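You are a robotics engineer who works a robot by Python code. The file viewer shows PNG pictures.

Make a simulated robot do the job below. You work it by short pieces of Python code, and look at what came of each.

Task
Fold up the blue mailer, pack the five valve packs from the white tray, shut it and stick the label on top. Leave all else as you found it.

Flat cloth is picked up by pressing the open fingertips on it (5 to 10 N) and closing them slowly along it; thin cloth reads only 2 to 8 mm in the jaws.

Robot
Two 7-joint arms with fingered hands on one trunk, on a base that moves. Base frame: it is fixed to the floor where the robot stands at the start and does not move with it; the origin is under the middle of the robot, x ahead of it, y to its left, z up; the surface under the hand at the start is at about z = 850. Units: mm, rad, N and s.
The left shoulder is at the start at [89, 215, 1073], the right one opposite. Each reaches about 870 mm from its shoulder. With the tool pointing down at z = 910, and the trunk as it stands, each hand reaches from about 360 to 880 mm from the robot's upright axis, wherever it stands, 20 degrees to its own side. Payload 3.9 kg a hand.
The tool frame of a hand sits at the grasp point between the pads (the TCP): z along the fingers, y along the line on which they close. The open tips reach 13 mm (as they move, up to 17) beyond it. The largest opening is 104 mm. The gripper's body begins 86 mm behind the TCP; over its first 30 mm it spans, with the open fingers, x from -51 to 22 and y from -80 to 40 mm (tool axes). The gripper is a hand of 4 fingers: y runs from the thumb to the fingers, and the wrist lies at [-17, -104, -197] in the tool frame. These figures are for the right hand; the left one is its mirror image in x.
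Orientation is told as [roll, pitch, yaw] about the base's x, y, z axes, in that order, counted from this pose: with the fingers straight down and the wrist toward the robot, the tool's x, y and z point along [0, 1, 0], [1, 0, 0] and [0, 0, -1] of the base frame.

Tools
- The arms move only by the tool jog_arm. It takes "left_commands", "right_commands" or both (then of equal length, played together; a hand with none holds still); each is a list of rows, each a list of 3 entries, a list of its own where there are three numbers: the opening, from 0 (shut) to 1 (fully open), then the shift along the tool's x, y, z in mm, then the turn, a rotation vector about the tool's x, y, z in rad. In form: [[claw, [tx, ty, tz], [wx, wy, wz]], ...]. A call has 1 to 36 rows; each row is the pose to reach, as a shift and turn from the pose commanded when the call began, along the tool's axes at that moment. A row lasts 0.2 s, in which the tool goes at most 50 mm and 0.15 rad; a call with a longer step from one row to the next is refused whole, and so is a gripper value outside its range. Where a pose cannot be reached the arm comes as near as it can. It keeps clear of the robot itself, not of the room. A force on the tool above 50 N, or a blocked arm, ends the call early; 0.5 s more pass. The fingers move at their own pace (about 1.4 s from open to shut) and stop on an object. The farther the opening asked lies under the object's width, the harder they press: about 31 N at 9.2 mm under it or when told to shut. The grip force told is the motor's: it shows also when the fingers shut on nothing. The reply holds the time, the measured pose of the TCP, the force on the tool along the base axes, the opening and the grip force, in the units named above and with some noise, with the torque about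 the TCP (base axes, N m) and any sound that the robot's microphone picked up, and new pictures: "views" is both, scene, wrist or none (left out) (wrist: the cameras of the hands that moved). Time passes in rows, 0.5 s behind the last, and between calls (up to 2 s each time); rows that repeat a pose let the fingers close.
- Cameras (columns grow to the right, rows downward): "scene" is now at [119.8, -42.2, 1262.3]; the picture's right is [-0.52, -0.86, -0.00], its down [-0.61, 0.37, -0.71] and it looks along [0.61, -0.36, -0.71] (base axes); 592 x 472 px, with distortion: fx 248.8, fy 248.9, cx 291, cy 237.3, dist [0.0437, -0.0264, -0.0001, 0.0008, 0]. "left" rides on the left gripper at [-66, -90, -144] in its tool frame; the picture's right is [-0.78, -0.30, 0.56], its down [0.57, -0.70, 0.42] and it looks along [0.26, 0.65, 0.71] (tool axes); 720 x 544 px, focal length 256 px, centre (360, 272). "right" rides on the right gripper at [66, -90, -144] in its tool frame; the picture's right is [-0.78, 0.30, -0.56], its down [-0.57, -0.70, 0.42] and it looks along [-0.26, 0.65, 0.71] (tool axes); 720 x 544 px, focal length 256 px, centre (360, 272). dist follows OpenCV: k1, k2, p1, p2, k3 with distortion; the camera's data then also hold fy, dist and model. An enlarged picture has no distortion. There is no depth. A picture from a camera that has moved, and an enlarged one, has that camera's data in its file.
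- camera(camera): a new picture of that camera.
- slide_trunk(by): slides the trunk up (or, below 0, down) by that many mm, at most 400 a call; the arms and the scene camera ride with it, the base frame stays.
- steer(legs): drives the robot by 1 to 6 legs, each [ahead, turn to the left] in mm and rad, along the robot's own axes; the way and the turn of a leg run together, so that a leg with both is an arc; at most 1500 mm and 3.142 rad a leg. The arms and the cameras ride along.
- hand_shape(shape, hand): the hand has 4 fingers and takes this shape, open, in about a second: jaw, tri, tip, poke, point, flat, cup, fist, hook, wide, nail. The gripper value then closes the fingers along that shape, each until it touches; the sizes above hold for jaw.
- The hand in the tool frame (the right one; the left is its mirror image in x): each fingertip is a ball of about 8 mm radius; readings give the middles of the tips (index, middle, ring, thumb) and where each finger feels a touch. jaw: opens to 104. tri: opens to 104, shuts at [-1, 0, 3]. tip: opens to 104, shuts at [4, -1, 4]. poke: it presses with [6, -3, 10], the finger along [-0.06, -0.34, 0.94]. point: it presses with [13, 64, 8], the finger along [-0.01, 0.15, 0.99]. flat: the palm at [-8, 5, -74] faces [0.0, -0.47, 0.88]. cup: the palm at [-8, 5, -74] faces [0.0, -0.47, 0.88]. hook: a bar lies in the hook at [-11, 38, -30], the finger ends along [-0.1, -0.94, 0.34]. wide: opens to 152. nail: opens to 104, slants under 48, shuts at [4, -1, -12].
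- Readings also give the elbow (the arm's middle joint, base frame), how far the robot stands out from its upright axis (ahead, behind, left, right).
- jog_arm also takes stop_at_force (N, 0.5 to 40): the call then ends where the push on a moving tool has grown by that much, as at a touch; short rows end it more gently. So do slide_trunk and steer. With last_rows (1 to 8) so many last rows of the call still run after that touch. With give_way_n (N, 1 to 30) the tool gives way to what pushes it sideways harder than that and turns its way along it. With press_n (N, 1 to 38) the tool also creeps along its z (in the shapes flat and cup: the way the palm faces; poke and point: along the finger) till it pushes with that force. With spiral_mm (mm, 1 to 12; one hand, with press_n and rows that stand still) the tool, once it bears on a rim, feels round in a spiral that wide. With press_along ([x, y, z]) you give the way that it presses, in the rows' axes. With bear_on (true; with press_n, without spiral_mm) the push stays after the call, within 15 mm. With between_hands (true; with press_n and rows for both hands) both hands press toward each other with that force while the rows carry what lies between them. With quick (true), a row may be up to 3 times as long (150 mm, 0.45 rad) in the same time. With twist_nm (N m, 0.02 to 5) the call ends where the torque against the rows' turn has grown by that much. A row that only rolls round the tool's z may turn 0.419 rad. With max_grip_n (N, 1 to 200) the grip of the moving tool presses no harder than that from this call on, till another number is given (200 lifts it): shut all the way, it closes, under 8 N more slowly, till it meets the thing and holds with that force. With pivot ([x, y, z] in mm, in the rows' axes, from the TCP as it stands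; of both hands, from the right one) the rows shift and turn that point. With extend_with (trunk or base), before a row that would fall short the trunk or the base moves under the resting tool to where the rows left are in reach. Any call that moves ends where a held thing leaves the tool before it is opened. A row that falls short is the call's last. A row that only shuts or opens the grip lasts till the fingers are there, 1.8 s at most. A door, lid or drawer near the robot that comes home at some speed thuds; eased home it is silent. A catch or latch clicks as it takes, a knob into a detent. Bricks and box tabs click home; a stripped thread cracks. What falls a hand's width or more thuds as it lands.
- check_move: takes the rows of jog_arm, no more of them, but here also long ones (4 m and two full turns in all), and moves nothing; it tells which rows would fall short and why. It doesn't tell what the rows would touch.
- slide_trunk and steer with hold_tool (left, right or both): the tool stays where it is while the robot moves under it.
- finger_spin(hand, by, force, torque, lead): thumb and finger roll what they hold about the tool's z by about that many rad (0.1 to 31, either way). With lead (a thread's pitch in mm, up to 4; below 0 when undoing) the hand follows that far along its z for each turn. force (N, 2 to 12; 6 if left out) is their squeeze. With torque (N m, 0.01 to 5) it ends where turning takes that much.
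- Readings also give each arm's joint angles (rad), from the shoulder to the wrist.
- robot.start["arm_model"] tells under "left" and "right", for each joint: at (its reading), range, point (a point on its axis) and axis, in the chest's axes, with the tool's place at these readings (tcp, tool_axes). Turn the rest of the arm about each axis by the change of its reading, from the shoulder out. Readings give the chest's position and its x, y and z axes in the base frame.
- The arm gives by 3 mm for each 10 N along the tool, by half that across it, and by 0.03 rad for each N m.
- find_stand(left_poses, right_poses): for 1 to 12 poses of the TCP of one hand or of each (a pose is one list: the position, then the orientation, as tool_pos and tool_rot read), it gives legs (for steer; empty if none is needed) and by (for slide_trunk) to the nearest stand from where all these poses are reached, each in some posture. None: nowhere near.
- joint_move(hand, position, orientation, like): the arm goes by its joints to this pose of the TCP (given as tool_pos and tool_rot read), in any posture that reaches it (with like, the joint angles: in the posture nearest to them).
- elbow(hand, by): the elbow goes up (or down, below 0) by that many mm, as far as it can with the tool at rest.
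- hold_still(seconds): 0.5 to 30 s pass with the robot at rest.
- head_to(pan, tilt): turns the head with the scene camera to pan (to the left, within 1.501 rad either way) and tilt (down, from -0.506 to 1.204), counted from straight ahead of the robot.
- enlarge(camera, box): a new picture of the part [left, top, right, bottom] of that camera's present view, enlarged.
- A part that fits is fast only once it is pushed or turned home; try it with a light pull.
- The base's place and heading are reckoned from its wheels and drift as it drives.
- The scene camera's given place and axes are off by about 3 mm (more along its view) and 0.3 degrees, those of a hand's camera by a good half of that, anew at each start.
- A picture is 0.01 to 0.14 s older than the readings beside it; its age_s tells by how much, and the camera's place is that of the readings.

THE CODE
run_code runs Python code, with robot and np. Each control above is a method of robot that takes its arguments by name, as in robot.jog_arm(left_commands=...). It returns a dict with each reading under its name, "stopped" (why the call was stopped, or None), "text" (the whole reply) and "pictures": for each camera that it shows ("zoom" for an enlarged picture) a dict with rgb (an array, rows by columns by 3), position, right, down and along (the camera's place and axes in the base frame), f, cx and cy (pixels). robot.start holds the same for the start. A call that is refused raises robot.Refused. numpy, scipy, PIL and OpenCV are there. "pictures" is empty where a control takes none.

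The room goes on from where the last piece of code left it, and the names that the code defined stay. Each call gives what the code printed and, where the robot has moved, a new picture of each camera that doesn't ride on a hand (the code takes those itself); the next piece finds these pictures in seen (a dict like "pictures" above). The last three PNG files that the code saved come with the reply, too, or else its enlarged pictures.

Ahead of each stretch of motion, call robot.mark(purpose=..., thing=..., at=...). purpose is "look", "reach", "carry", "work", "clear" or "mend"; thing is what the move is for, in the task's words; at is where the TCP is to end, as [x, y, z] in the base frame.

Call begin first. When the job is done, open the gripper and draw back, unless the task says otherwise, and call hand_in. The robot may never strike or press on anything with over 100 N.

Request:
begin()

```text
The code runs in /workdir/runs/start0.
clock: 0.0
left_tool_pos: [601.8, -63.5, 1072.9]
left_tool_rot: [-0.001, 0.0, -0.002]
left_force: [-0.8, 0.0, -0.2]
left_torque: [0.0, -0.01, -0.01]
left_opening: 103.6
left_finger_force: 0.0
left_shape: jaw
left_fingertips: [[-11.5, 58.5, 2.8], [10.8, 59.5, 4.1], [34.5, 59.9, 0.7], [0.2, -60.3, 1.1]]
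left_joint angles: [1.894, 0.644, -1.187, 1.215, -1.801, 1.522, -2.168]
left_elbow: [350.9, 255.2, 1188.1]
right_tool_pos: [412.4, -443.7, 977.4]
right_tool_rot: [0.001, 0.0, 0.002]
right_force: [0.5, 0.3, 0.8]
right_torque: [0.0, -0.01, 0.02]
right_opening: 103.4
right_finger_force: 0.1
right_shape: jaw
right_fingertips: [[12.0, 58.8, 2.7], [-11.3, 59.9, 4.1], [-34.4, 59.1, 0.1], [0.4, -59.7, 1.6]]
right_joint angles: [-0.506, 1.276, 0.951, 2.307, 1.452, -1.463, 0.384]
right_elbow: [4.2, -502.3, 1002.3]
trunk travel left (down, up): [-500.0, 440.0]
robot x, y, heading: [1.5, -0.4, -0.001]
stands out: [680.0, 235.0, 323.0, 568.0]
chest position: [0.1, -0.3, 1047.5]
chest axes: [[1.0, 0.0, -0.0001], [0.0, 1.0, 0.0002], [0.0001, -0.0002, 1.0]]
head pan, tilt: [-0.543, 0.785]
at 0 s; pictures: scene
```

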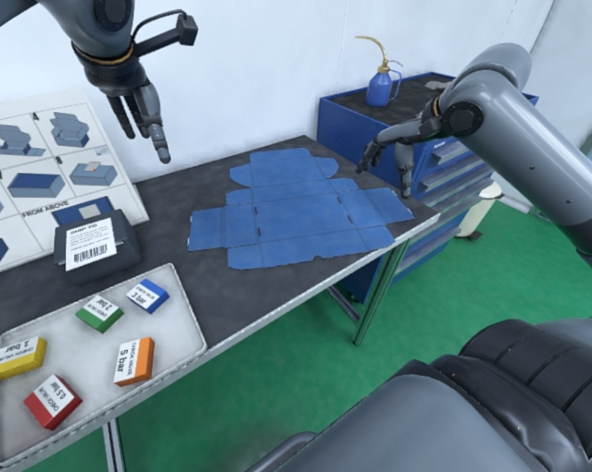

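```python
from PIL import Image
import cv2
print(robot.start.keys())
s=robot.start['pictures']['scene']
print({k:v for k,v in s.items() if k!='rgb'})
r=robot.enlarge(camera='scene',box=[170,130,430,290])
Image.fromarray(r['pictures']['zoom']['rgb']).save('z1.png')
print(r['text'])
r=robot.enlarge(camera='scene',box=[0,80,170,280])
Image.fromarray(r['pictures']['zoom']['rgb']).save('z2.png')
r=robot.enlarge(camera='scene',box=[0,250,220,470])
Image.fromarray(r['pictures']['zoom']['rgb']).save('z3.png')
print(robot.start['arm_model'])
```

```text
dict_keys(['stopped', 'text', 'clock', 'left_tool_pos', 'left_tool_rot', 'left_force', 'left_torque', 'left_opening', 'left_finger_force', 'left_shape', 'left_fingertips', 'left_joint angles', 'left_elbow', 'right_tool_pos', 'right_tool_rot', 'right_force', 'right_torque', 'right_opening', 'right_finger_force', 'right_shape', 'right_fingertips', 'right_joint angles', 'right_elbow', 'trunk travel left (down, up)', 'robot x, y, heading', 'stands out', 'chest position', 'chest axes', 'head pan, tilt', 'pictures', 'arm_model'])
{'position': array([ 119.8,  -42.2, 1262.3]), 'right': array([-5.161e-01, -8.565e-01, -1.000e-04]), 'down': array([-0.6059,  0.3651, -0.7068]), 'along': array([ 0.6054, -0.3647, -0.7074]), 'f': 248.8, 'cx': 291.0, 'cy': 237.3, 'fy': 248.9, 'dist': array([ 0.0437, -0.0264, -0.0001,  0.0008,  0.    ]), 'model': 'radial', 'age_s': 0.03}
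2.30 times; it has an f, cx and cy of its own
{'left': {'at': [1.89333, 0.6435, -1.1863, 1.21388, -1.80083, 1.52175, -2.16822], 'range': [[-1.15192, 2.96706], [-0.40143, 2.56563], [-2.56563, 2.56563], [0.03491, 2.51327], [-2.86234, 2.86234], [-2.00713, 2.00713], [-3.00197, 3.00197]], 'point': [[69.8, 153.7, 0.1], [89.3, 215.2, 25.9], [166.8, 235.5, 59.3], [352.8, 253.9, 142.4], [428.0, 180.5, 184.0], [498.2, -45.5, 222.9], [531.3, -45.6, 178.9]], 'axis': [[0.0, -0.9554, -0.2954], [-0.3171, -0.2801, 0.9061], [-0.893, -0.2335, -0.3847], [0.4137, -0.0895, -0.906], [-0.4779, 0.8257, -0.2998], [0.6601, 0.5628, 0.4975], [-0.6023, 0.0006, 0.7983]], 'slides': [False, False, False, False, False, False, False], 'tcp': [602.7, -62.5, 26.4], 'tool_axes': [[0.0001, 1.0, -0.0007], [1.0, -0.0001, 0.0005], [0.0005, -0.0007, -1.0]]}, 'right': {'at': [-0.50649, 1.27584, 0.95138, 2.30785, 1.45264, -1.46241, 0.38432], 'range': [[-1.15192, 2.96706], [-0.40143, 2.56563], [-2.56563, 2.56563], [0.03491, 2.51327], [-2.86234, 2.86234], [-2.00713, 2.00713], [-3.00197, 3.00197]], 'point': [[69.8, -153.4, 0.1], [59.9, -222.1, 2.6], [36.3, -303.3, -16.8], [6.1, -503.1, -49.2], [104.2, -489.9, 5.5], [308.3, -460.3, 127.8], [341.4, -460.3, 83.9]], 'axis': [[0.0, -0.9553, 0.2957], [-0.8745, 0.1435, 0.4634], [-0.2719, -0.9361, -0.2233], [-0.4788, -0.0697, 0.8751], [0.8008, 0.3737, 0.4679], [0.3008, -0.9267, 0.2254], [0.6014, 0.0009, -0.7989]], 'slides': [False, False, False, False, False, False, False], 'tcp': [412.6, -443.3, -68.8], 'tool_axes': [[-0.0013, 1.0, 0.0001], [1.0, 0.0013, -0.0005], [-0.0005, 0.0001, -1.0]]}}
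at 0 s; pictures: z1.png, z2.png, z3.png
```

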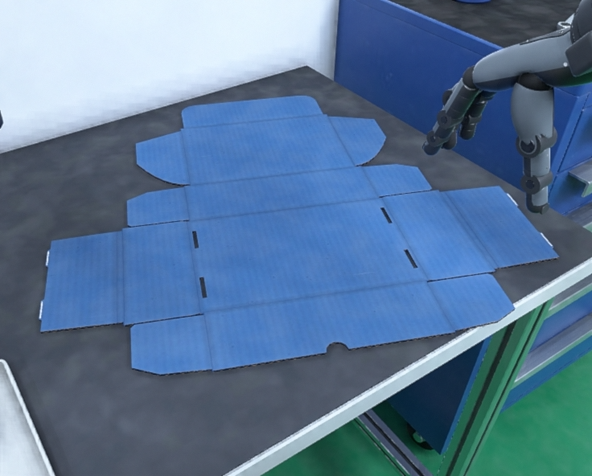

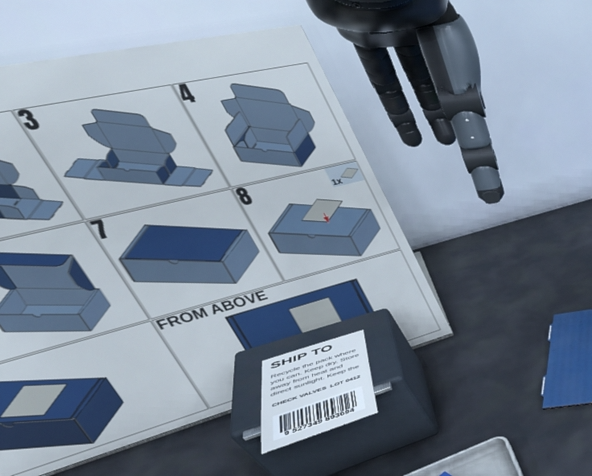

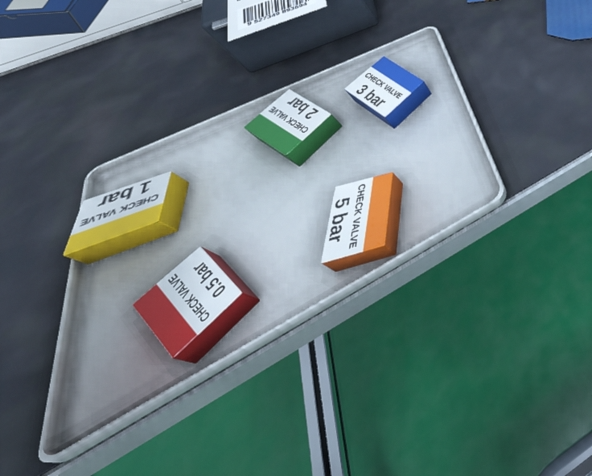

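```python
import pickle
def save(p,name):
    Image.fromarray(p['rgb']).save(name)
PICS={}
PICS['s0']=s
for c in ['left','right']:
    r=robot.camera(camera=c)
    p=r['pictures'][c]; PICS[c+'0']=p
    print({k:v for k,v in p.items() if k!='rgb'})
    save(p,c+'.png')
robot.mark(purpose='look',thing='instruction sheet and tray',at=[601.8,-63.5,1072.9])
r=robot.head_to(pan=0.2,tilt=0.65)
PICS['s1']=r['pictures']['scene']
print(r['text'])
```

```text
{'position': array([ 514.9, -128. , 1217. ]), 'right': array([-0.2957, -0.7755, -0.5578]), 'down': array([-0.7017,  0.5725, -0.4241]), 'along': array([ 0.6482,  0.2661, -0.7134]), 'f': 256.0, 'cx': 360.0, 'cy': 272.0, 'age_s': 0.053}
{'position': array([ 322.4, -378.6, 1121.9]), 'right': array([ 0.2965, -0.7759,  0.5569]), 'down': array([-0.701 , -0.5729, -0.4249]), 'along': array([ 0.6486, -0.2644, -0.7137]), 'f': 256.0, 'cx': 360.0, 'cy': 272.0, 'age_s': 0.028}
clock: 1.5
left_tool_pos: [601.8, -63.5, 1072.9]
left_tool_rot: [-0.001, 0.0, -0.002]
left_force: [0.8, 0.7, -0.1]
left_torque: [0.0, 0.02, 0.0]
left_opening: 103.6
left_finger_force: 0.0
left_shape: jaw
left_fingertips: [[-11.5, 58.5, 2.8], [10.8, 59.5, 4.1], [34.5, 59.9, 0.7], [0.2, -60.3, 1.1]]
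left_joint angles: [1.894, 0.644, -1.187, 1.215, -1.801, 1.522, -2.168]
left_elbow: [350.9, 255.2, 1188.1]
right_tool_pos: [412.4, -443.8, 977.4]
right_tool_rot: [0.001, 0.0, 0.002]
right_force: [0.0, 0.4, -0.6]
right_torque: [-0.02, 0.01, -0.04]
right_opening: 103.4
right_finger_force: 0.0
right_shape: jaw
right_fingertips: [[12.0, 58.8, 2.7], [-11.3, 59.9, 4.1], [-34.4, 59.1, 0.1], [0.4, -59.7, 1.6]]
right_joint angles: [-0.506, 1.276, 0.951, 2.307, 1.452, -1.463, 0.384]
right_elbow: [4.2, -502.3, 1002.3]
trunk travel left (down, up): [-500.0, 440.0]
robot x, y, heading: [1.5, -0.4, -0.001]
stands out: [680.0, 235.0, 323.0, 568.0]
chest position: [0.0, -0.3, 1047.5]
chest axes: [[1.0, 0.0, -0.0001], [0.0, 1.0, 0.0002], [0.0001, -0.0002, 1.0]]
head pan, tilt: [0.202, 0.649]
at 2 s; pictures: scene, left.png, right.png
```

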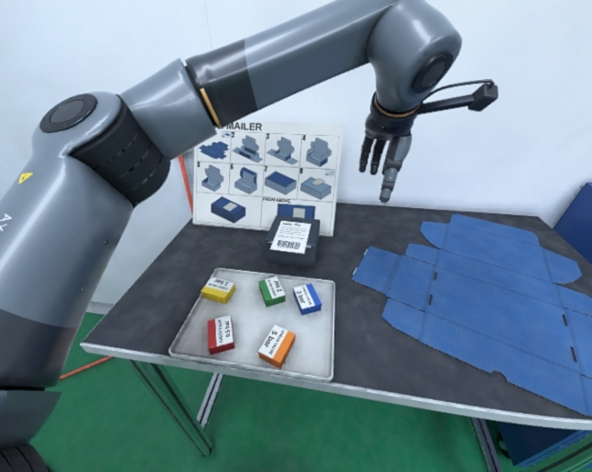

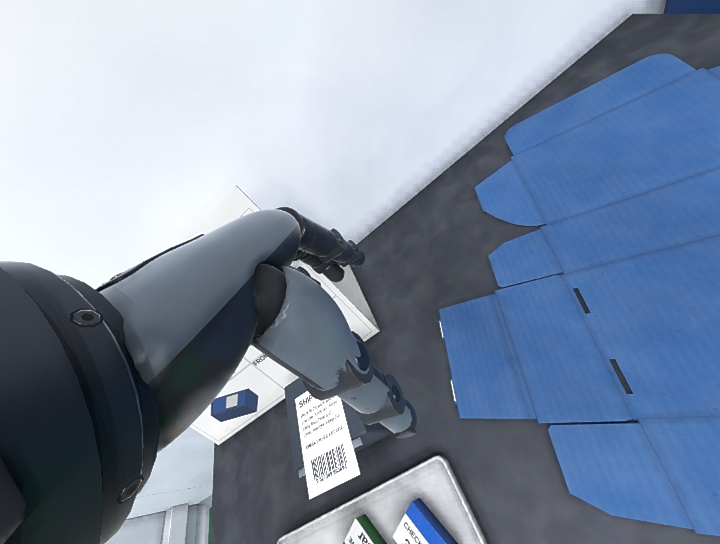

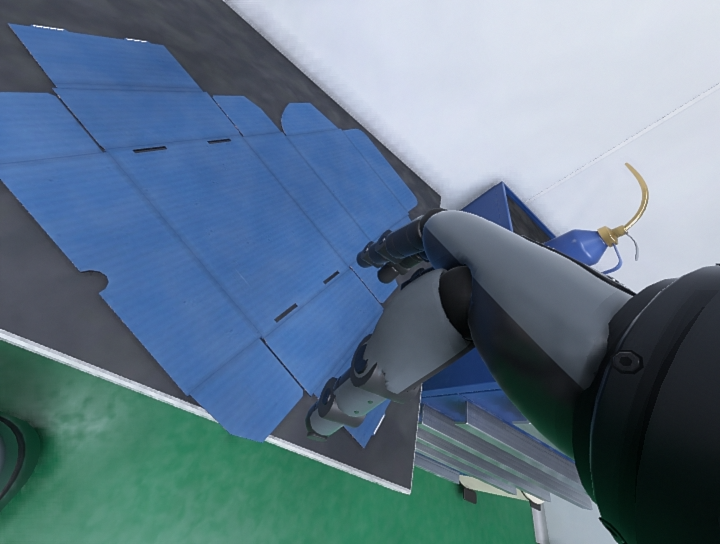

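```python
def zoom(box,name,cam='scene',scale=1):
    r=robot.enlarge(camera=cam,box=box)
    p=r['pictures']['zoom']
    im=Image.fromarray(p['rgb'])
    if scale!=1: im=im.resize((int(im.width*scale),int(im.height*scale)),Image.LANCZOS)
    im.save(name)
    return p
zoom([190,115,280,200],'z1.png',scale=2)
zoom([255,120,345,205],'z2.png',scale=2)
zoom([190,180,340,270],'z3.png',scale=2)
```

```text
at 2 s; pictures: z1.png, z2.png, z3.png
```

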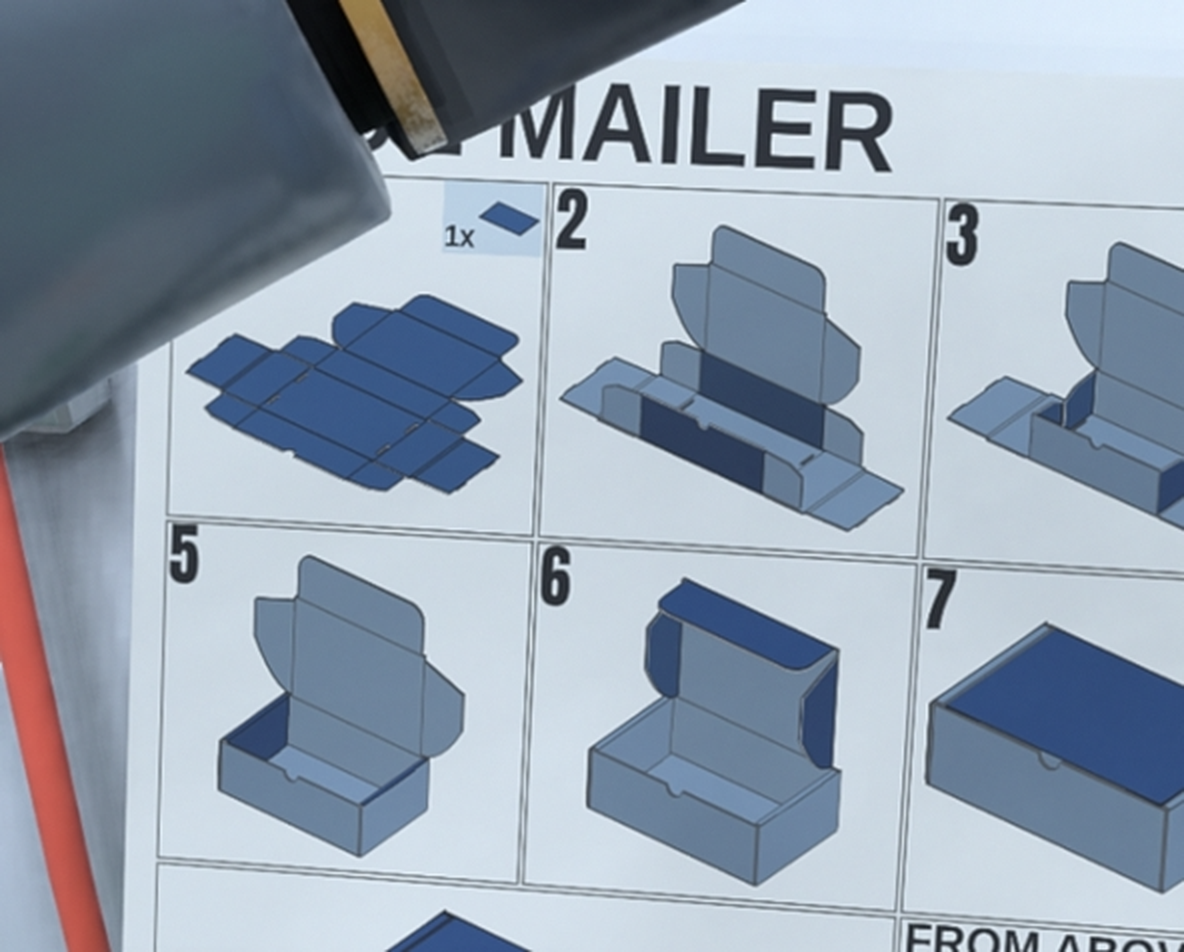

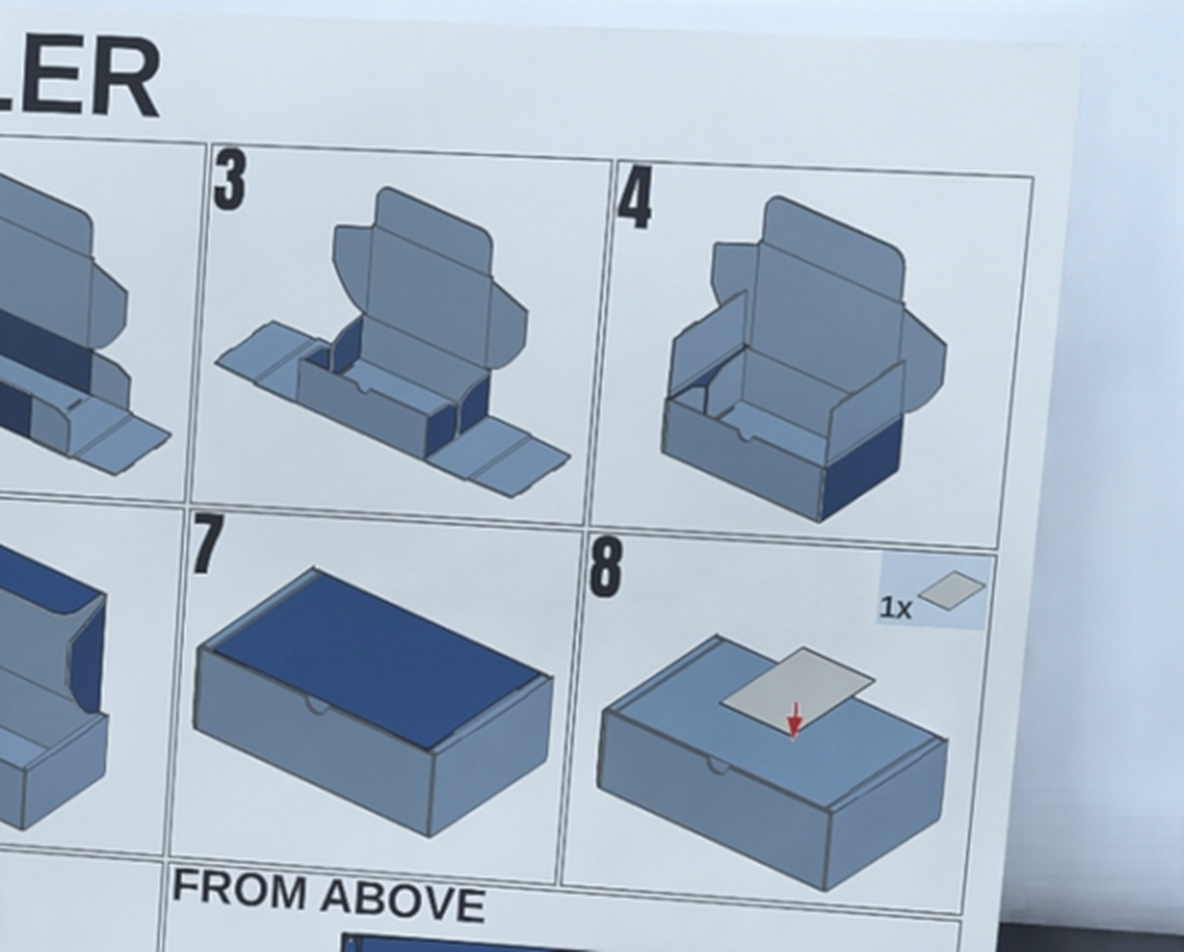

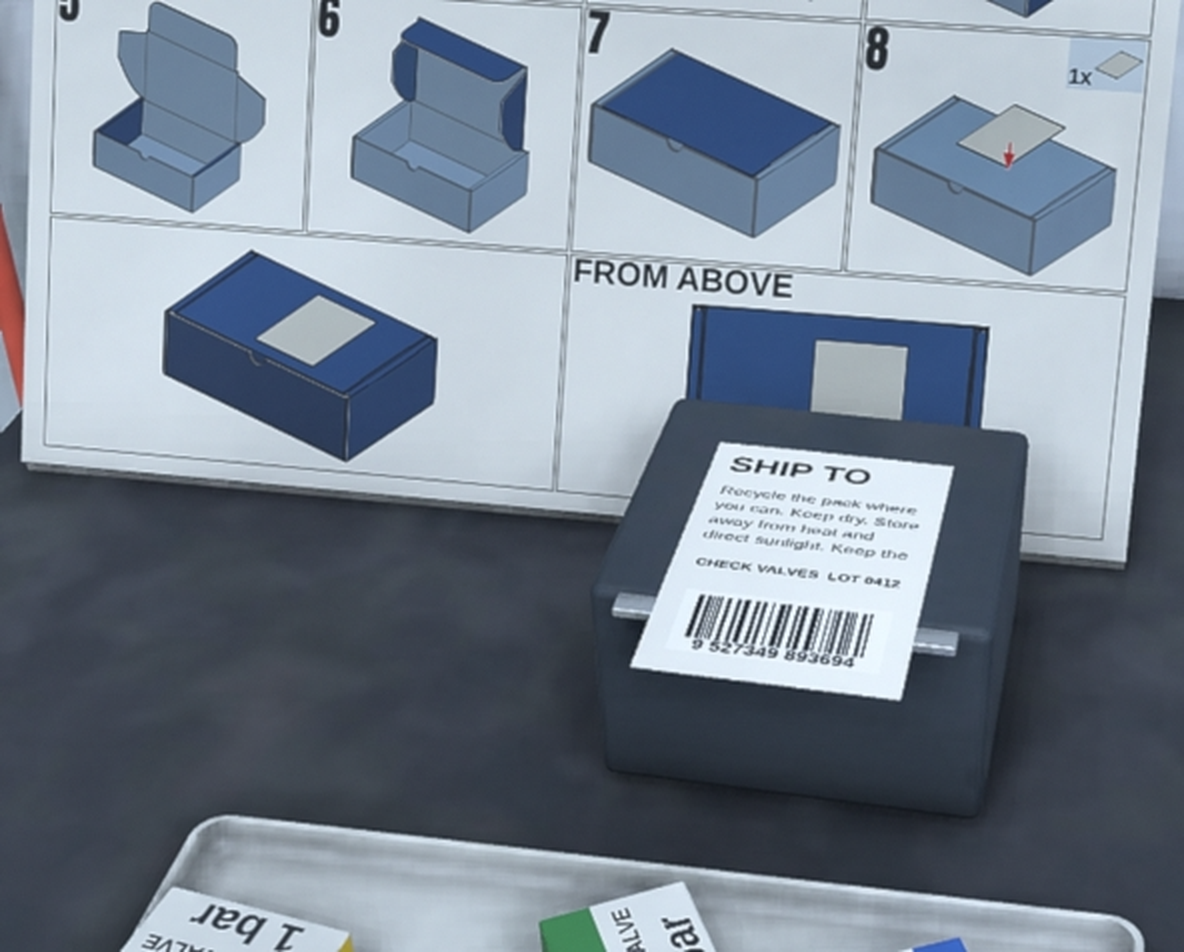

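```python
def proj(p,X):
    X=np.atleast_2d(np.array(X,float))
    d=X-p['position']
    x=d@p['right'];y=d@p['down'];z=d@p['along']
    u=x/z;v=y/z
    if 'dist' in p and p['dist'] is not None:
        k1,k2,p1,p2,k3=p['dist']; r2=u*u+v*v
        f=1+k1*r2+k2*r2**2+k3*r2**3
        u,v=u*f+2*p1*u*v+p2*(r2+2*u*u), v*f+p1*(r2+2*v*v)+2*p2*u*v
    out=np.stack([p['f']*u+p['cx'],p.get('fy',p['f'])*v+p['cy']],1)
    out[z<=0]=-1e4
    return out
def ray(p,uv):
    u=(uv[0]-p['cx'])/p['f'];v=(uv[1]-p['cy'])/p.get('fy',p['f'])
    if 'dist' in p and p['dist'] is not None:
        q=cv2.undistortPoints(np.array([[[u,v]]],float),np.eye(3),np.array(p['dist'],float))[0,0]
        u,v=q
    d=u*p['right']+v*p['down']+p['along']
    return d/np.linalg.norm(d)
def onz(p,uv,z):
    d=ray(p,uv); t=(z-p['position'][2])/d[2]
    return p['position']+t*d
def tri(obs):
    A=np.zeros((3,3));b=np.zeros(3)
    for p,uv in obs:
        d=ray(p,uv);M=np.eye(3)-np.outer(d,d);A+=M;b+=M@p['position']
    X=np.linalg.solve(A,b)
    res=[float(np.linalg.norm(np.cross(X-p['position'],ray(p,uv)))) for p,uv in obs]
    return X,res
def topview(p,x0,x1,y0,y1,z,sc=1.5,grid=50):
    H=int((x1-x0)*sc);W=int((y1-y0)*sc)
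    xs=x1-np.arange(H)/sc; ys=y1-np.arange(W)/sc
    XX,YY=np.meshgrid(xs,ys,indexing='ij')
    P=np.stack([XX.ravel(),YY.ravel(),np.full(XX.size,z)],1)
    uv=proj(p,P).astype(np.float32)
    im=cv2.remap(np.ascontiguousarray(p['rgb']),uv[:,0].reshape(H,W),uv[:,1].reshape(H,W),cv2.INTER_CUBIC)
    if grid:
        for x in range(int(np.ceil(x0/grid))*grid,int(x1)+1,grid):
            r_=int((x1-x)*sc); cv2.line(im,(0,r_),(12,r_),(255,255,0),1); cv2.putText(im,str(x),(14,r_+4),0,0.4,(255,255,0),1)
            for y in range(int(np.ceil(y0/grid))*grid,int(y1)+1,grid):
                c=int((y1-y)*sc); cv2.circle(im,(c,r_),1,(255,255,0),-1)
        for y in range(int(np.ceil(y0/grid))*grid,int(y1)+1,grid):
            c=int((y1-y)*sc); cv2.putText(im,str(y),(c-12,12),0,0.4,(255,255,0),1)
    return im
for n,k in enumerate(['s0','left0','right0']):
    Image.fromarray(topview(PICS[k],280,880,-650,0,852)).save(f't{n}.png')
```

```text
at 2 s; pictures: t0.png, t1.png, t2.png
```

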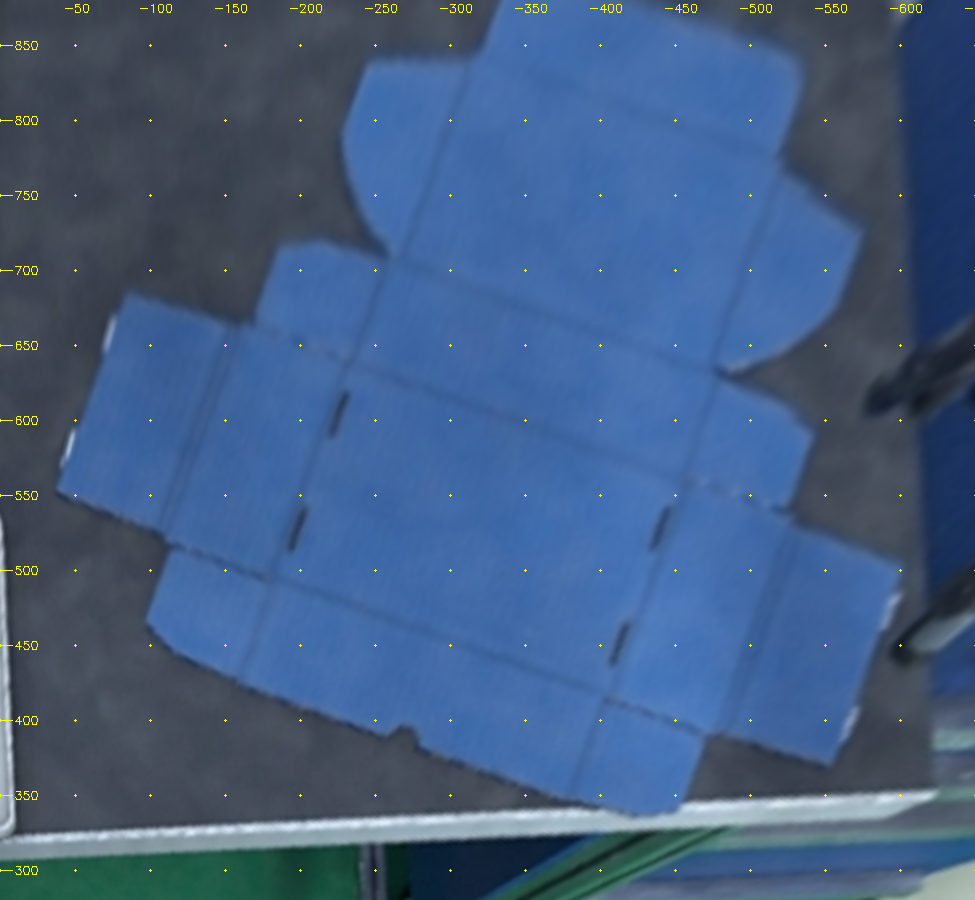

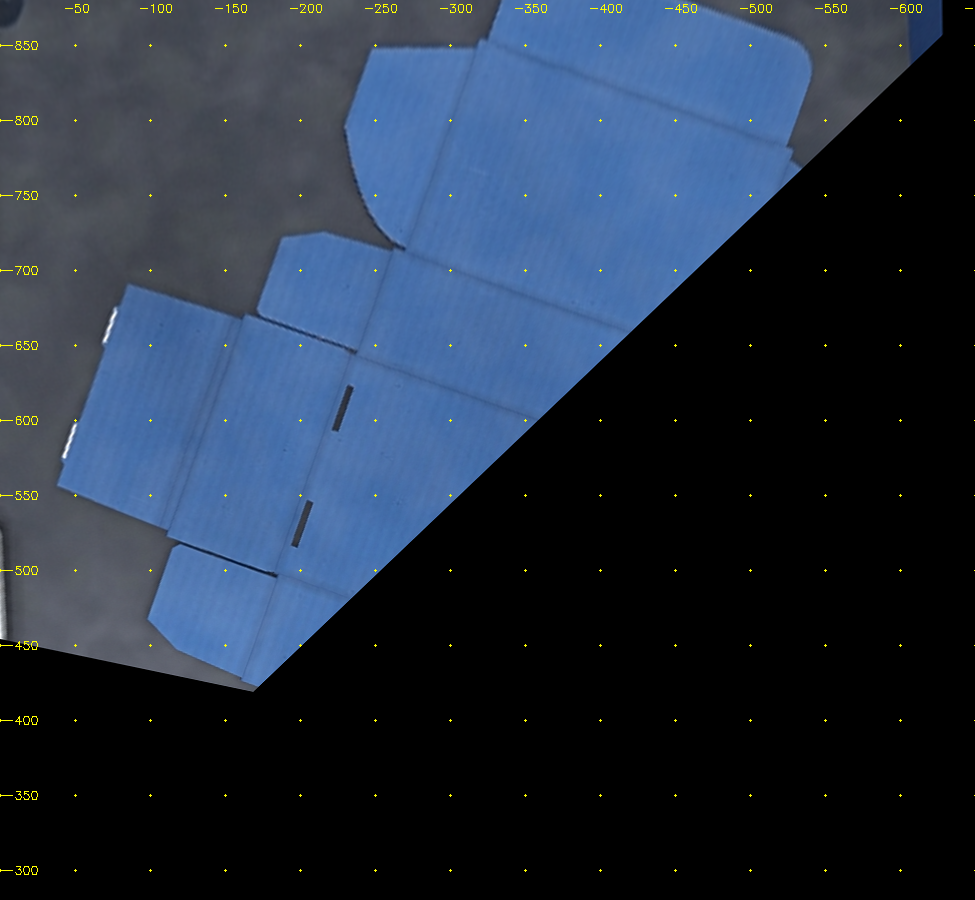

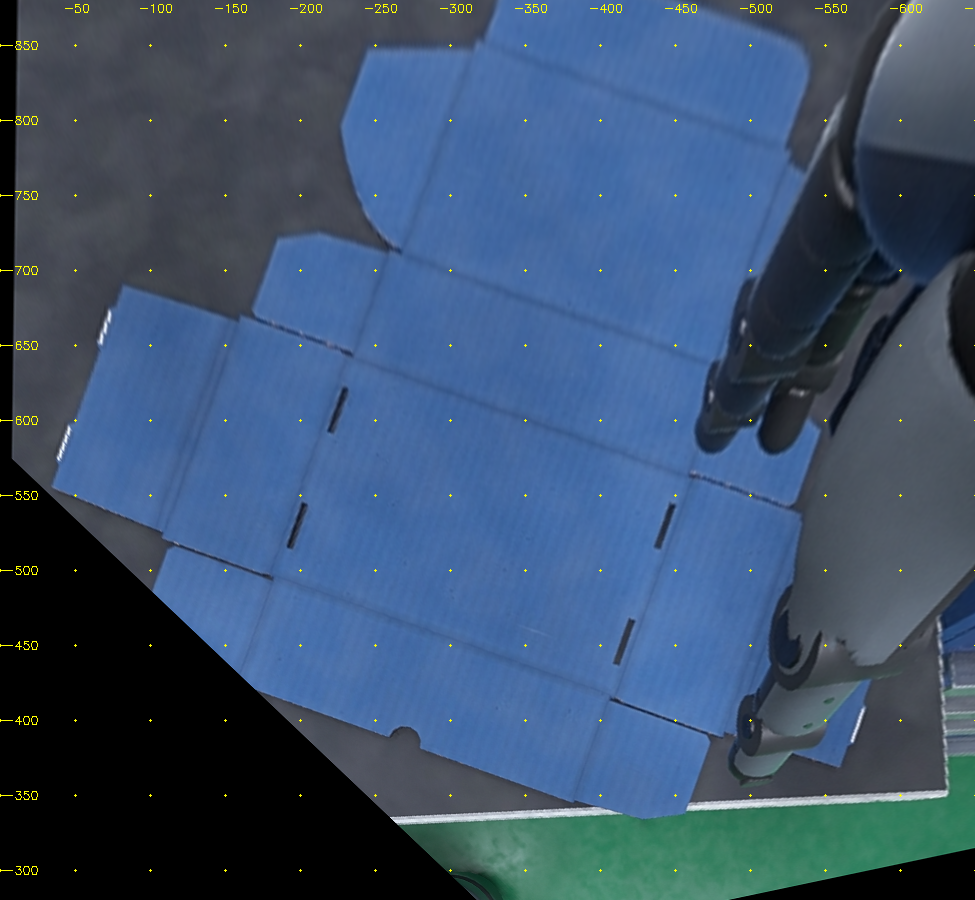

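```python
def mosaic(cam,box,n):
    # list of zoom tiles
    l,t,r_,b=box; tiles=[]
    w=(r_-l)/n[0];h=(b-t)/n[1]
    for i in range(n[0]):
        for j in range(n[1]):
            bb=[int(l+i*w),int(t+j*h),int(l+(i+1)*w),int(t+(j+1)*h)]
            tiles.append(robot.enlarge(camera=cam,box=bb)['pictures']['zoom'])
    return tiles
TR=mosaic('right',[0,0,480,544],(2,3))
TL=mosaic('left',[260,0,720,544],(2,3))
print({k:v for k,v in TR[0].items() if k!='rgb'},TR[0]['rgb'].shape)
def planeview(tiles,O,ex,ey,a0,a1,b0,b1,sc=2,grid=20,lab=True):
    # image: right = ex (a), up = ey (b)
    if isinstance(tiles,dict): tiles=[tiles]
    H=int((b1-b0)*sc);W=int((a1-a0)*sc)
    A,B=np.meshgrid(a0+np.arange(W)/sc,b1-np.arange(H)/sc)
    P=np.array(O)[None]+A.ravel()[:,None]*np.array(ex)[None]+B.ravel()[:,None]*np.array(ey)[None]
    im=np.zeros((H,W,3),np.uint8)
    for p in tiles:
        uv=proj(p,P).astype(np.float32)
        h,w=p['rgb'].shape[:2]
        m=((uv[:,0]>=-0.5)&(uv[:,0]<=w-0.5)&(uv[:,1]>=-0.5)&(uv[:,1]<=h-0.5)).reshape(H,W)
        o=cv2.remap(np.ascontiguousarray(p['rgb']),uv[:,0].reshape(H,W),uv[:,1].reshape(H,W),cv2.INTER_LINEAR,borderMode=cv2.BORDER_REPLICATE)
        im[m]=o[m]
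    if grid:
        for b in range(int(np.ceil(b0/grid))*grid,int(b1)+1,grid):
            r_=int(round((b1-b)*sc)); cv2.putText(im,str(b),(2,r_+4),0,0.4,(255,255,0),1)
            for a in range(int(np.ceil(a0/grid))*grid,int(a1)+1,grid):
                c=int(round((a-a0)*sc)); cv2.circle(im,(c,r_),1,(255,255,0),-1)
        for a in range(int(np.ceil(a0/grid))*grid,int(a1)+1,grid):
            c=int(round((a-a0)*sc)); cv2.putText(im,str(a),(c-12,12),0,0.35,(255,255,0),1)
    return im
th=np.radians(-19.3)
EV=np.array([np.cos(th),np.sin(th),0]);EU=np.array([np.sin(th),-np.cos(th),0])
O=np.array([529.,-320,853])
Image.fromarray(planeview(TR,O,EU,EV,-310,310,-170,400,2.2)).save('t0.png')
Image.fromarray(planeview(TL,O,EU,EV,-310,310,-170,400,2.2)).save('t1.png')
```

```text
{'position': array([ 322.4, -378.6, 1121.9]), 'right': array([ 0.2964, -0.7759,  0.5569]), 'down': array([-0.701 , -0.5728, -0.4249]), 'along': array([ 0.6486, -0.2644, -0.7137]), 'f': 767.9, 'cx': 1080.0, 'cy': 816.0, 'age_s': 0.023} (544, 720, 3)
at 2 s; pictures: t0.png, t1.png
```

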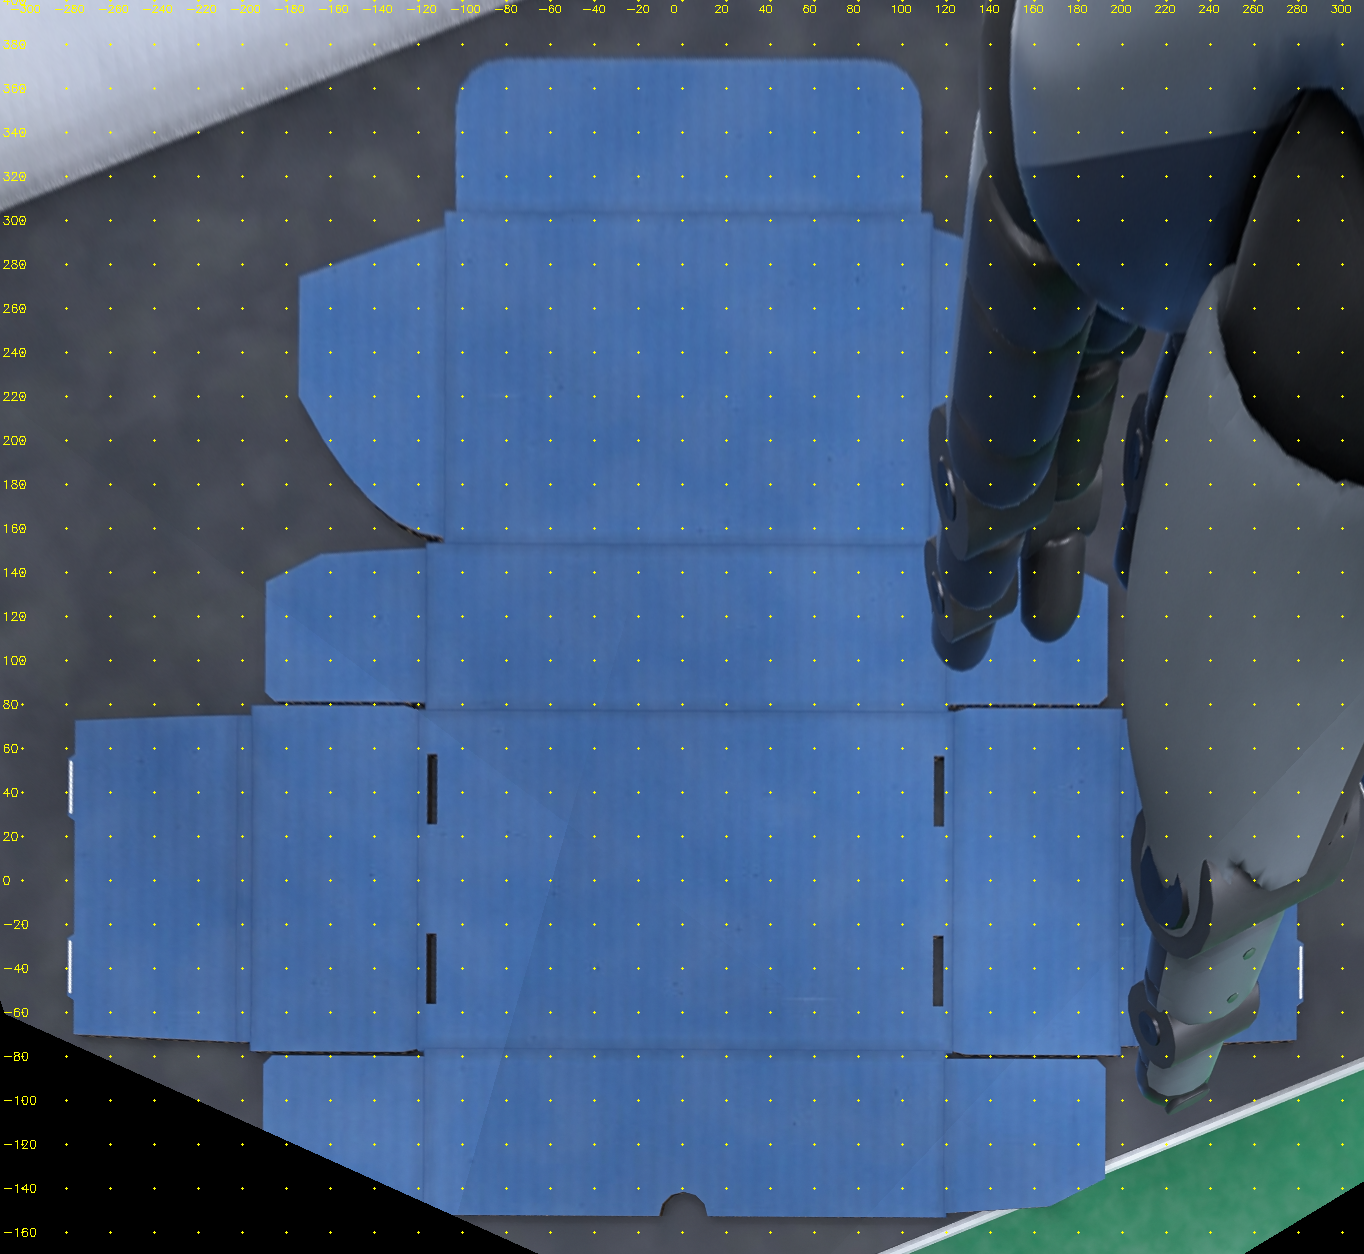

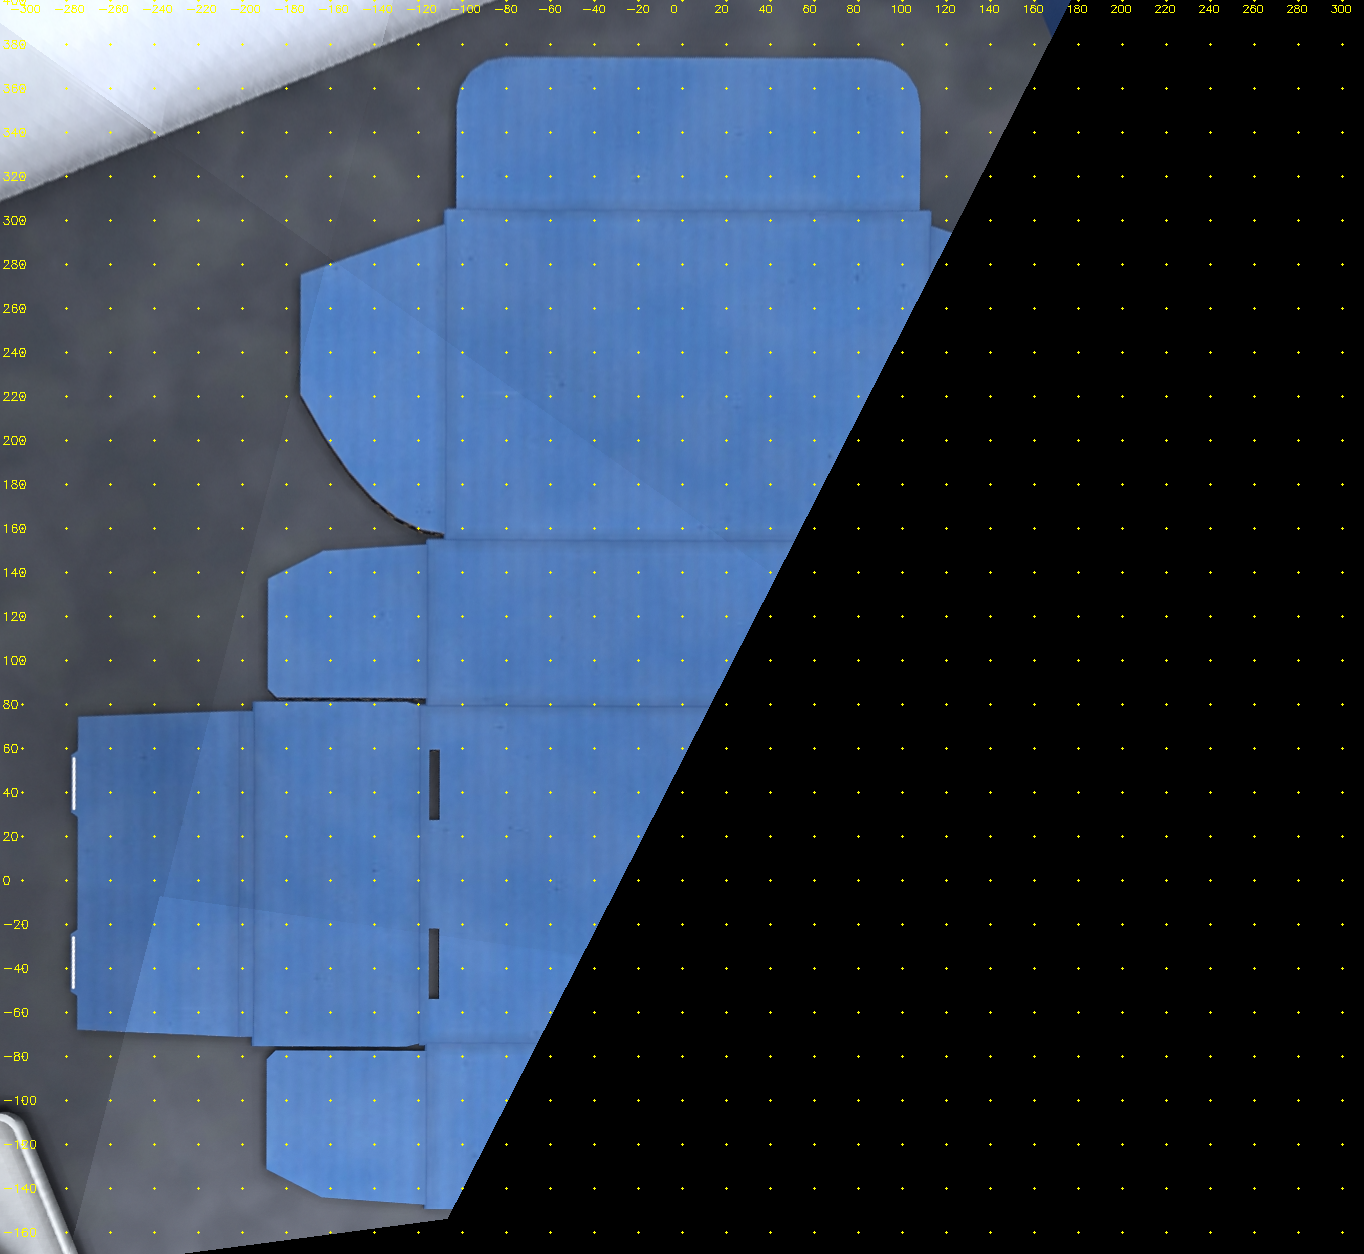

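```python
import time
zoom([340,130,440,210],'z1.png',scale=1.6)
zoom([310,350,440,450],'z2.png',cam='left',scale=1.3)
zoom([330,210,450,300],'z3.png',cam='right',scale=1.3)
```

```text
at 2 s; pictures: z1.png, z2.png, z3.png
```

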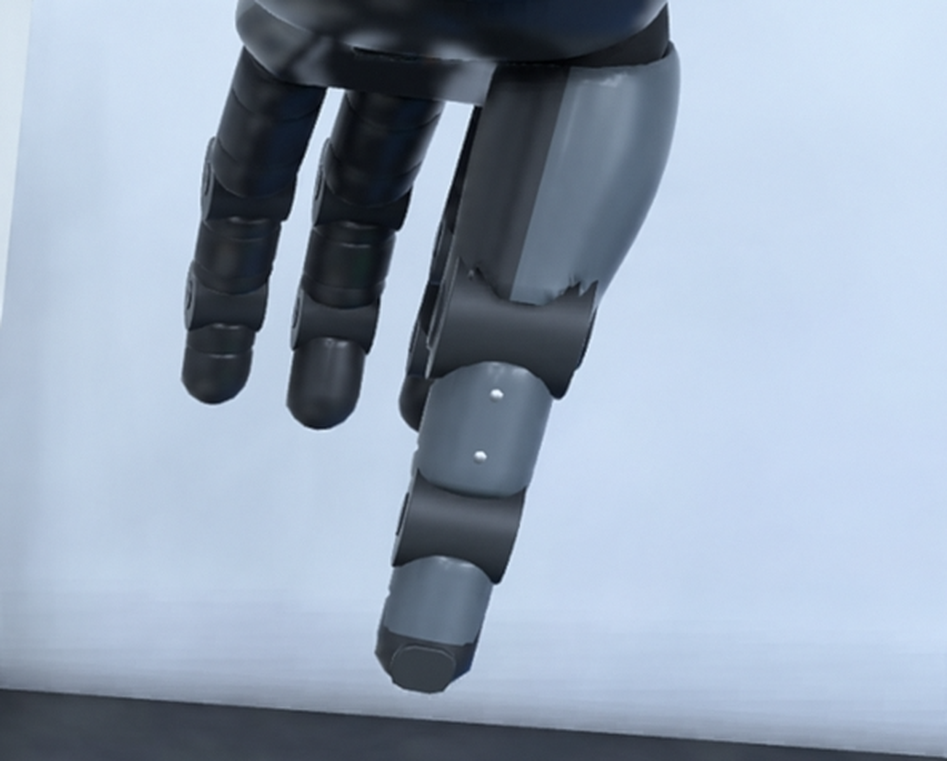

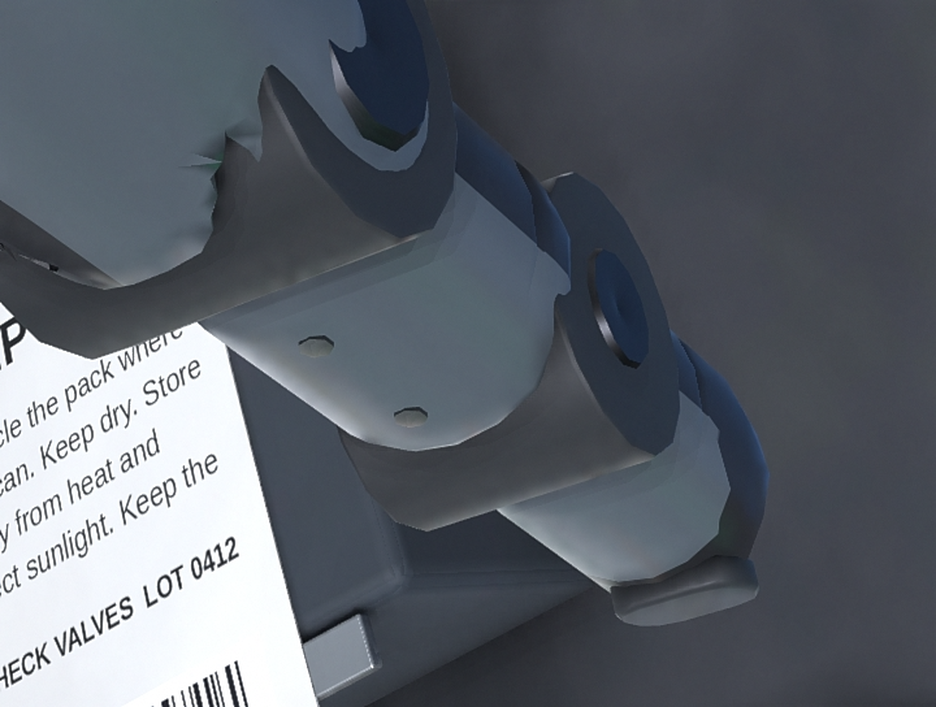

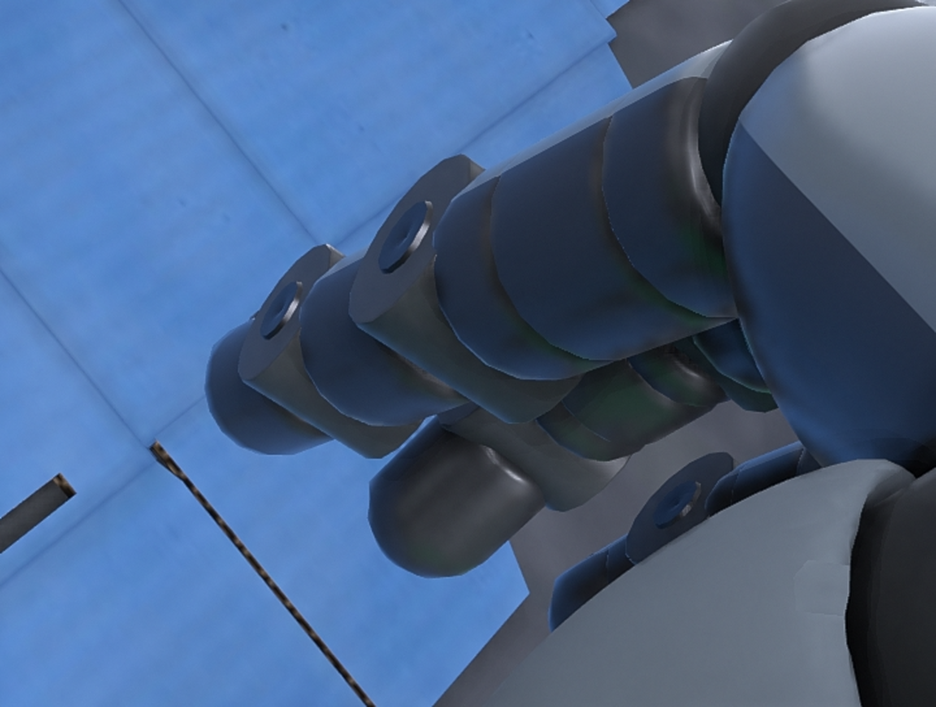

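```python
from scipy.spatial.transform import Rotation as Rot, Slerp
from scipy.optimize import least_squares
AM=robot.start['arm_model']
R0=np.array([[0,1,0],[1,0,0],[0,0,-1.]]).T  # columns: tool x,y,z in base
def rpy2R(rpy): return Rot.from_euler('xyz',rpy).as_matrix()@R0
def R2rpy(R): return Rot.from_matrix(R@R0.T).as_euler('xyz')
def rv(v): return Rot.from_rotvec(v).as_matrix()
def Rz(a): return rv([0,0,a])
def fk(h,q,full=False):
    m=AM[h]; R=np.eye(3); t=np.zeros(3); pts=[];axs=[]
    for i in range(7):
        a=np.array(m['axis'][i]);a=a/np.linalg.norm(a);p=np.array(m['point'][i])
        pts.append(R@p+t);axs.append(R@a)
        d=q[i]-m['at'][i];K=np.array([[0,-a[2],a[1]],[a[2],0,-a[0]],[-a[1],a[0],0]])
        Ri=np.eye(3)+np.sin(d)*K+(1-np.cos(d))*K@K
        t=t+R@(p-Ri@p); R=R@Ri
    P=R@np.array(m['tcp'])+t; Rt=R@np.array(m['tool_axes']).T
    if full: return P,Rt,np.array(pts),np.array(axs)
    return P,Rt
def ik(h,P,R,q0,chest,it=60,margin=0.05,center=0.0):
    # chest=(pos,Rc)
    Pc=chest[1].T@(np.array(P)-chest[0]);Rc=chest[1].T@R
    lo=np.array(AM[h]['range'])[:,0]+margin;hi=np.array(AM[h]['range'])[:,1]-margin
    q=np.clip(np.array(q0,float),lo,hi)
    for k in range(it):
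        p,r,pts,axs=fk(h,q,True)
        e=np.r_[(Pc-p)/300,Rot.from_matrix(Rc@r.T).as_rotvec()]
        if np.linalg.norm(e)<1e-3 and (center==0 or k>15): break
        J=np.vstack([np.cross(axs,p-pts).T/300,axs.T])
        free=np.ones(7)
        for _ in range(3):
            Jw=J*free
            Ji=Jw.T@np.linalg.inv(Jw@Jw.T+0.002*np.eye(6))
            dq=Ji@e
            if center:
                g=-((q-(lo+hi)/2)/((hi-lo)/2))**5*center
                dq=dq+free*((np.eye(7)-Ji@Jw)@g)
            bad=((q+dq<lo)&(dq<0)|(q+dq>hi)&(dq>0))&(free>0)&((q<lo+1e-3)|(q>hi-1e-3))
            if not bad.any(): break
            free[bad]=0
        n=np.abs(dq).max()
        if n>0.4: dq*=0.4/n
        q=np.clip(q+dq,lo,hi)
    p,r=fk(h,q)
    return q,np.linalg.norm(Pc-p),np.linalg.norm(Rot.from_matrix(Rc@r.T).as_rotvec())
LAST=r=robot.camera(camera='scene')
print(r.keys())
print(fk('left',robot.start['left_joint angles']))
TS=mosaic('scene',[150,200,350,390],(2,2))
Image.fromarray(planeview(TS,[0,0,878],[0,-1,0],[1,0,0],-340,40,290,780,2.4)).save('t0.png')
Image.fromarray(planeview(TL,[0,0,878],[0,-1,0],[1,0,0],-340,40,290,780,2.4)).save('t1.png')
zoom([60,250,140,310],'z1.png',cam='right')
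```

```text
dict_keys(['stopped', 'text', 'taken', 'pictures'])
(array([602.54351498, -62.37503831,  26.46730769]), array([[ 2.39104428e-04,  9.99999362e-01,  1.21619516e-03],
       [ 1.00000016e+00, -2.39872203e-04,  3.43469925e-04],
       [ 3.43710926e-04,  1.21604252e-03, -9.99999571e-01]]))
at 2 s; pictures: t0.png, t1.png, z1.png
```

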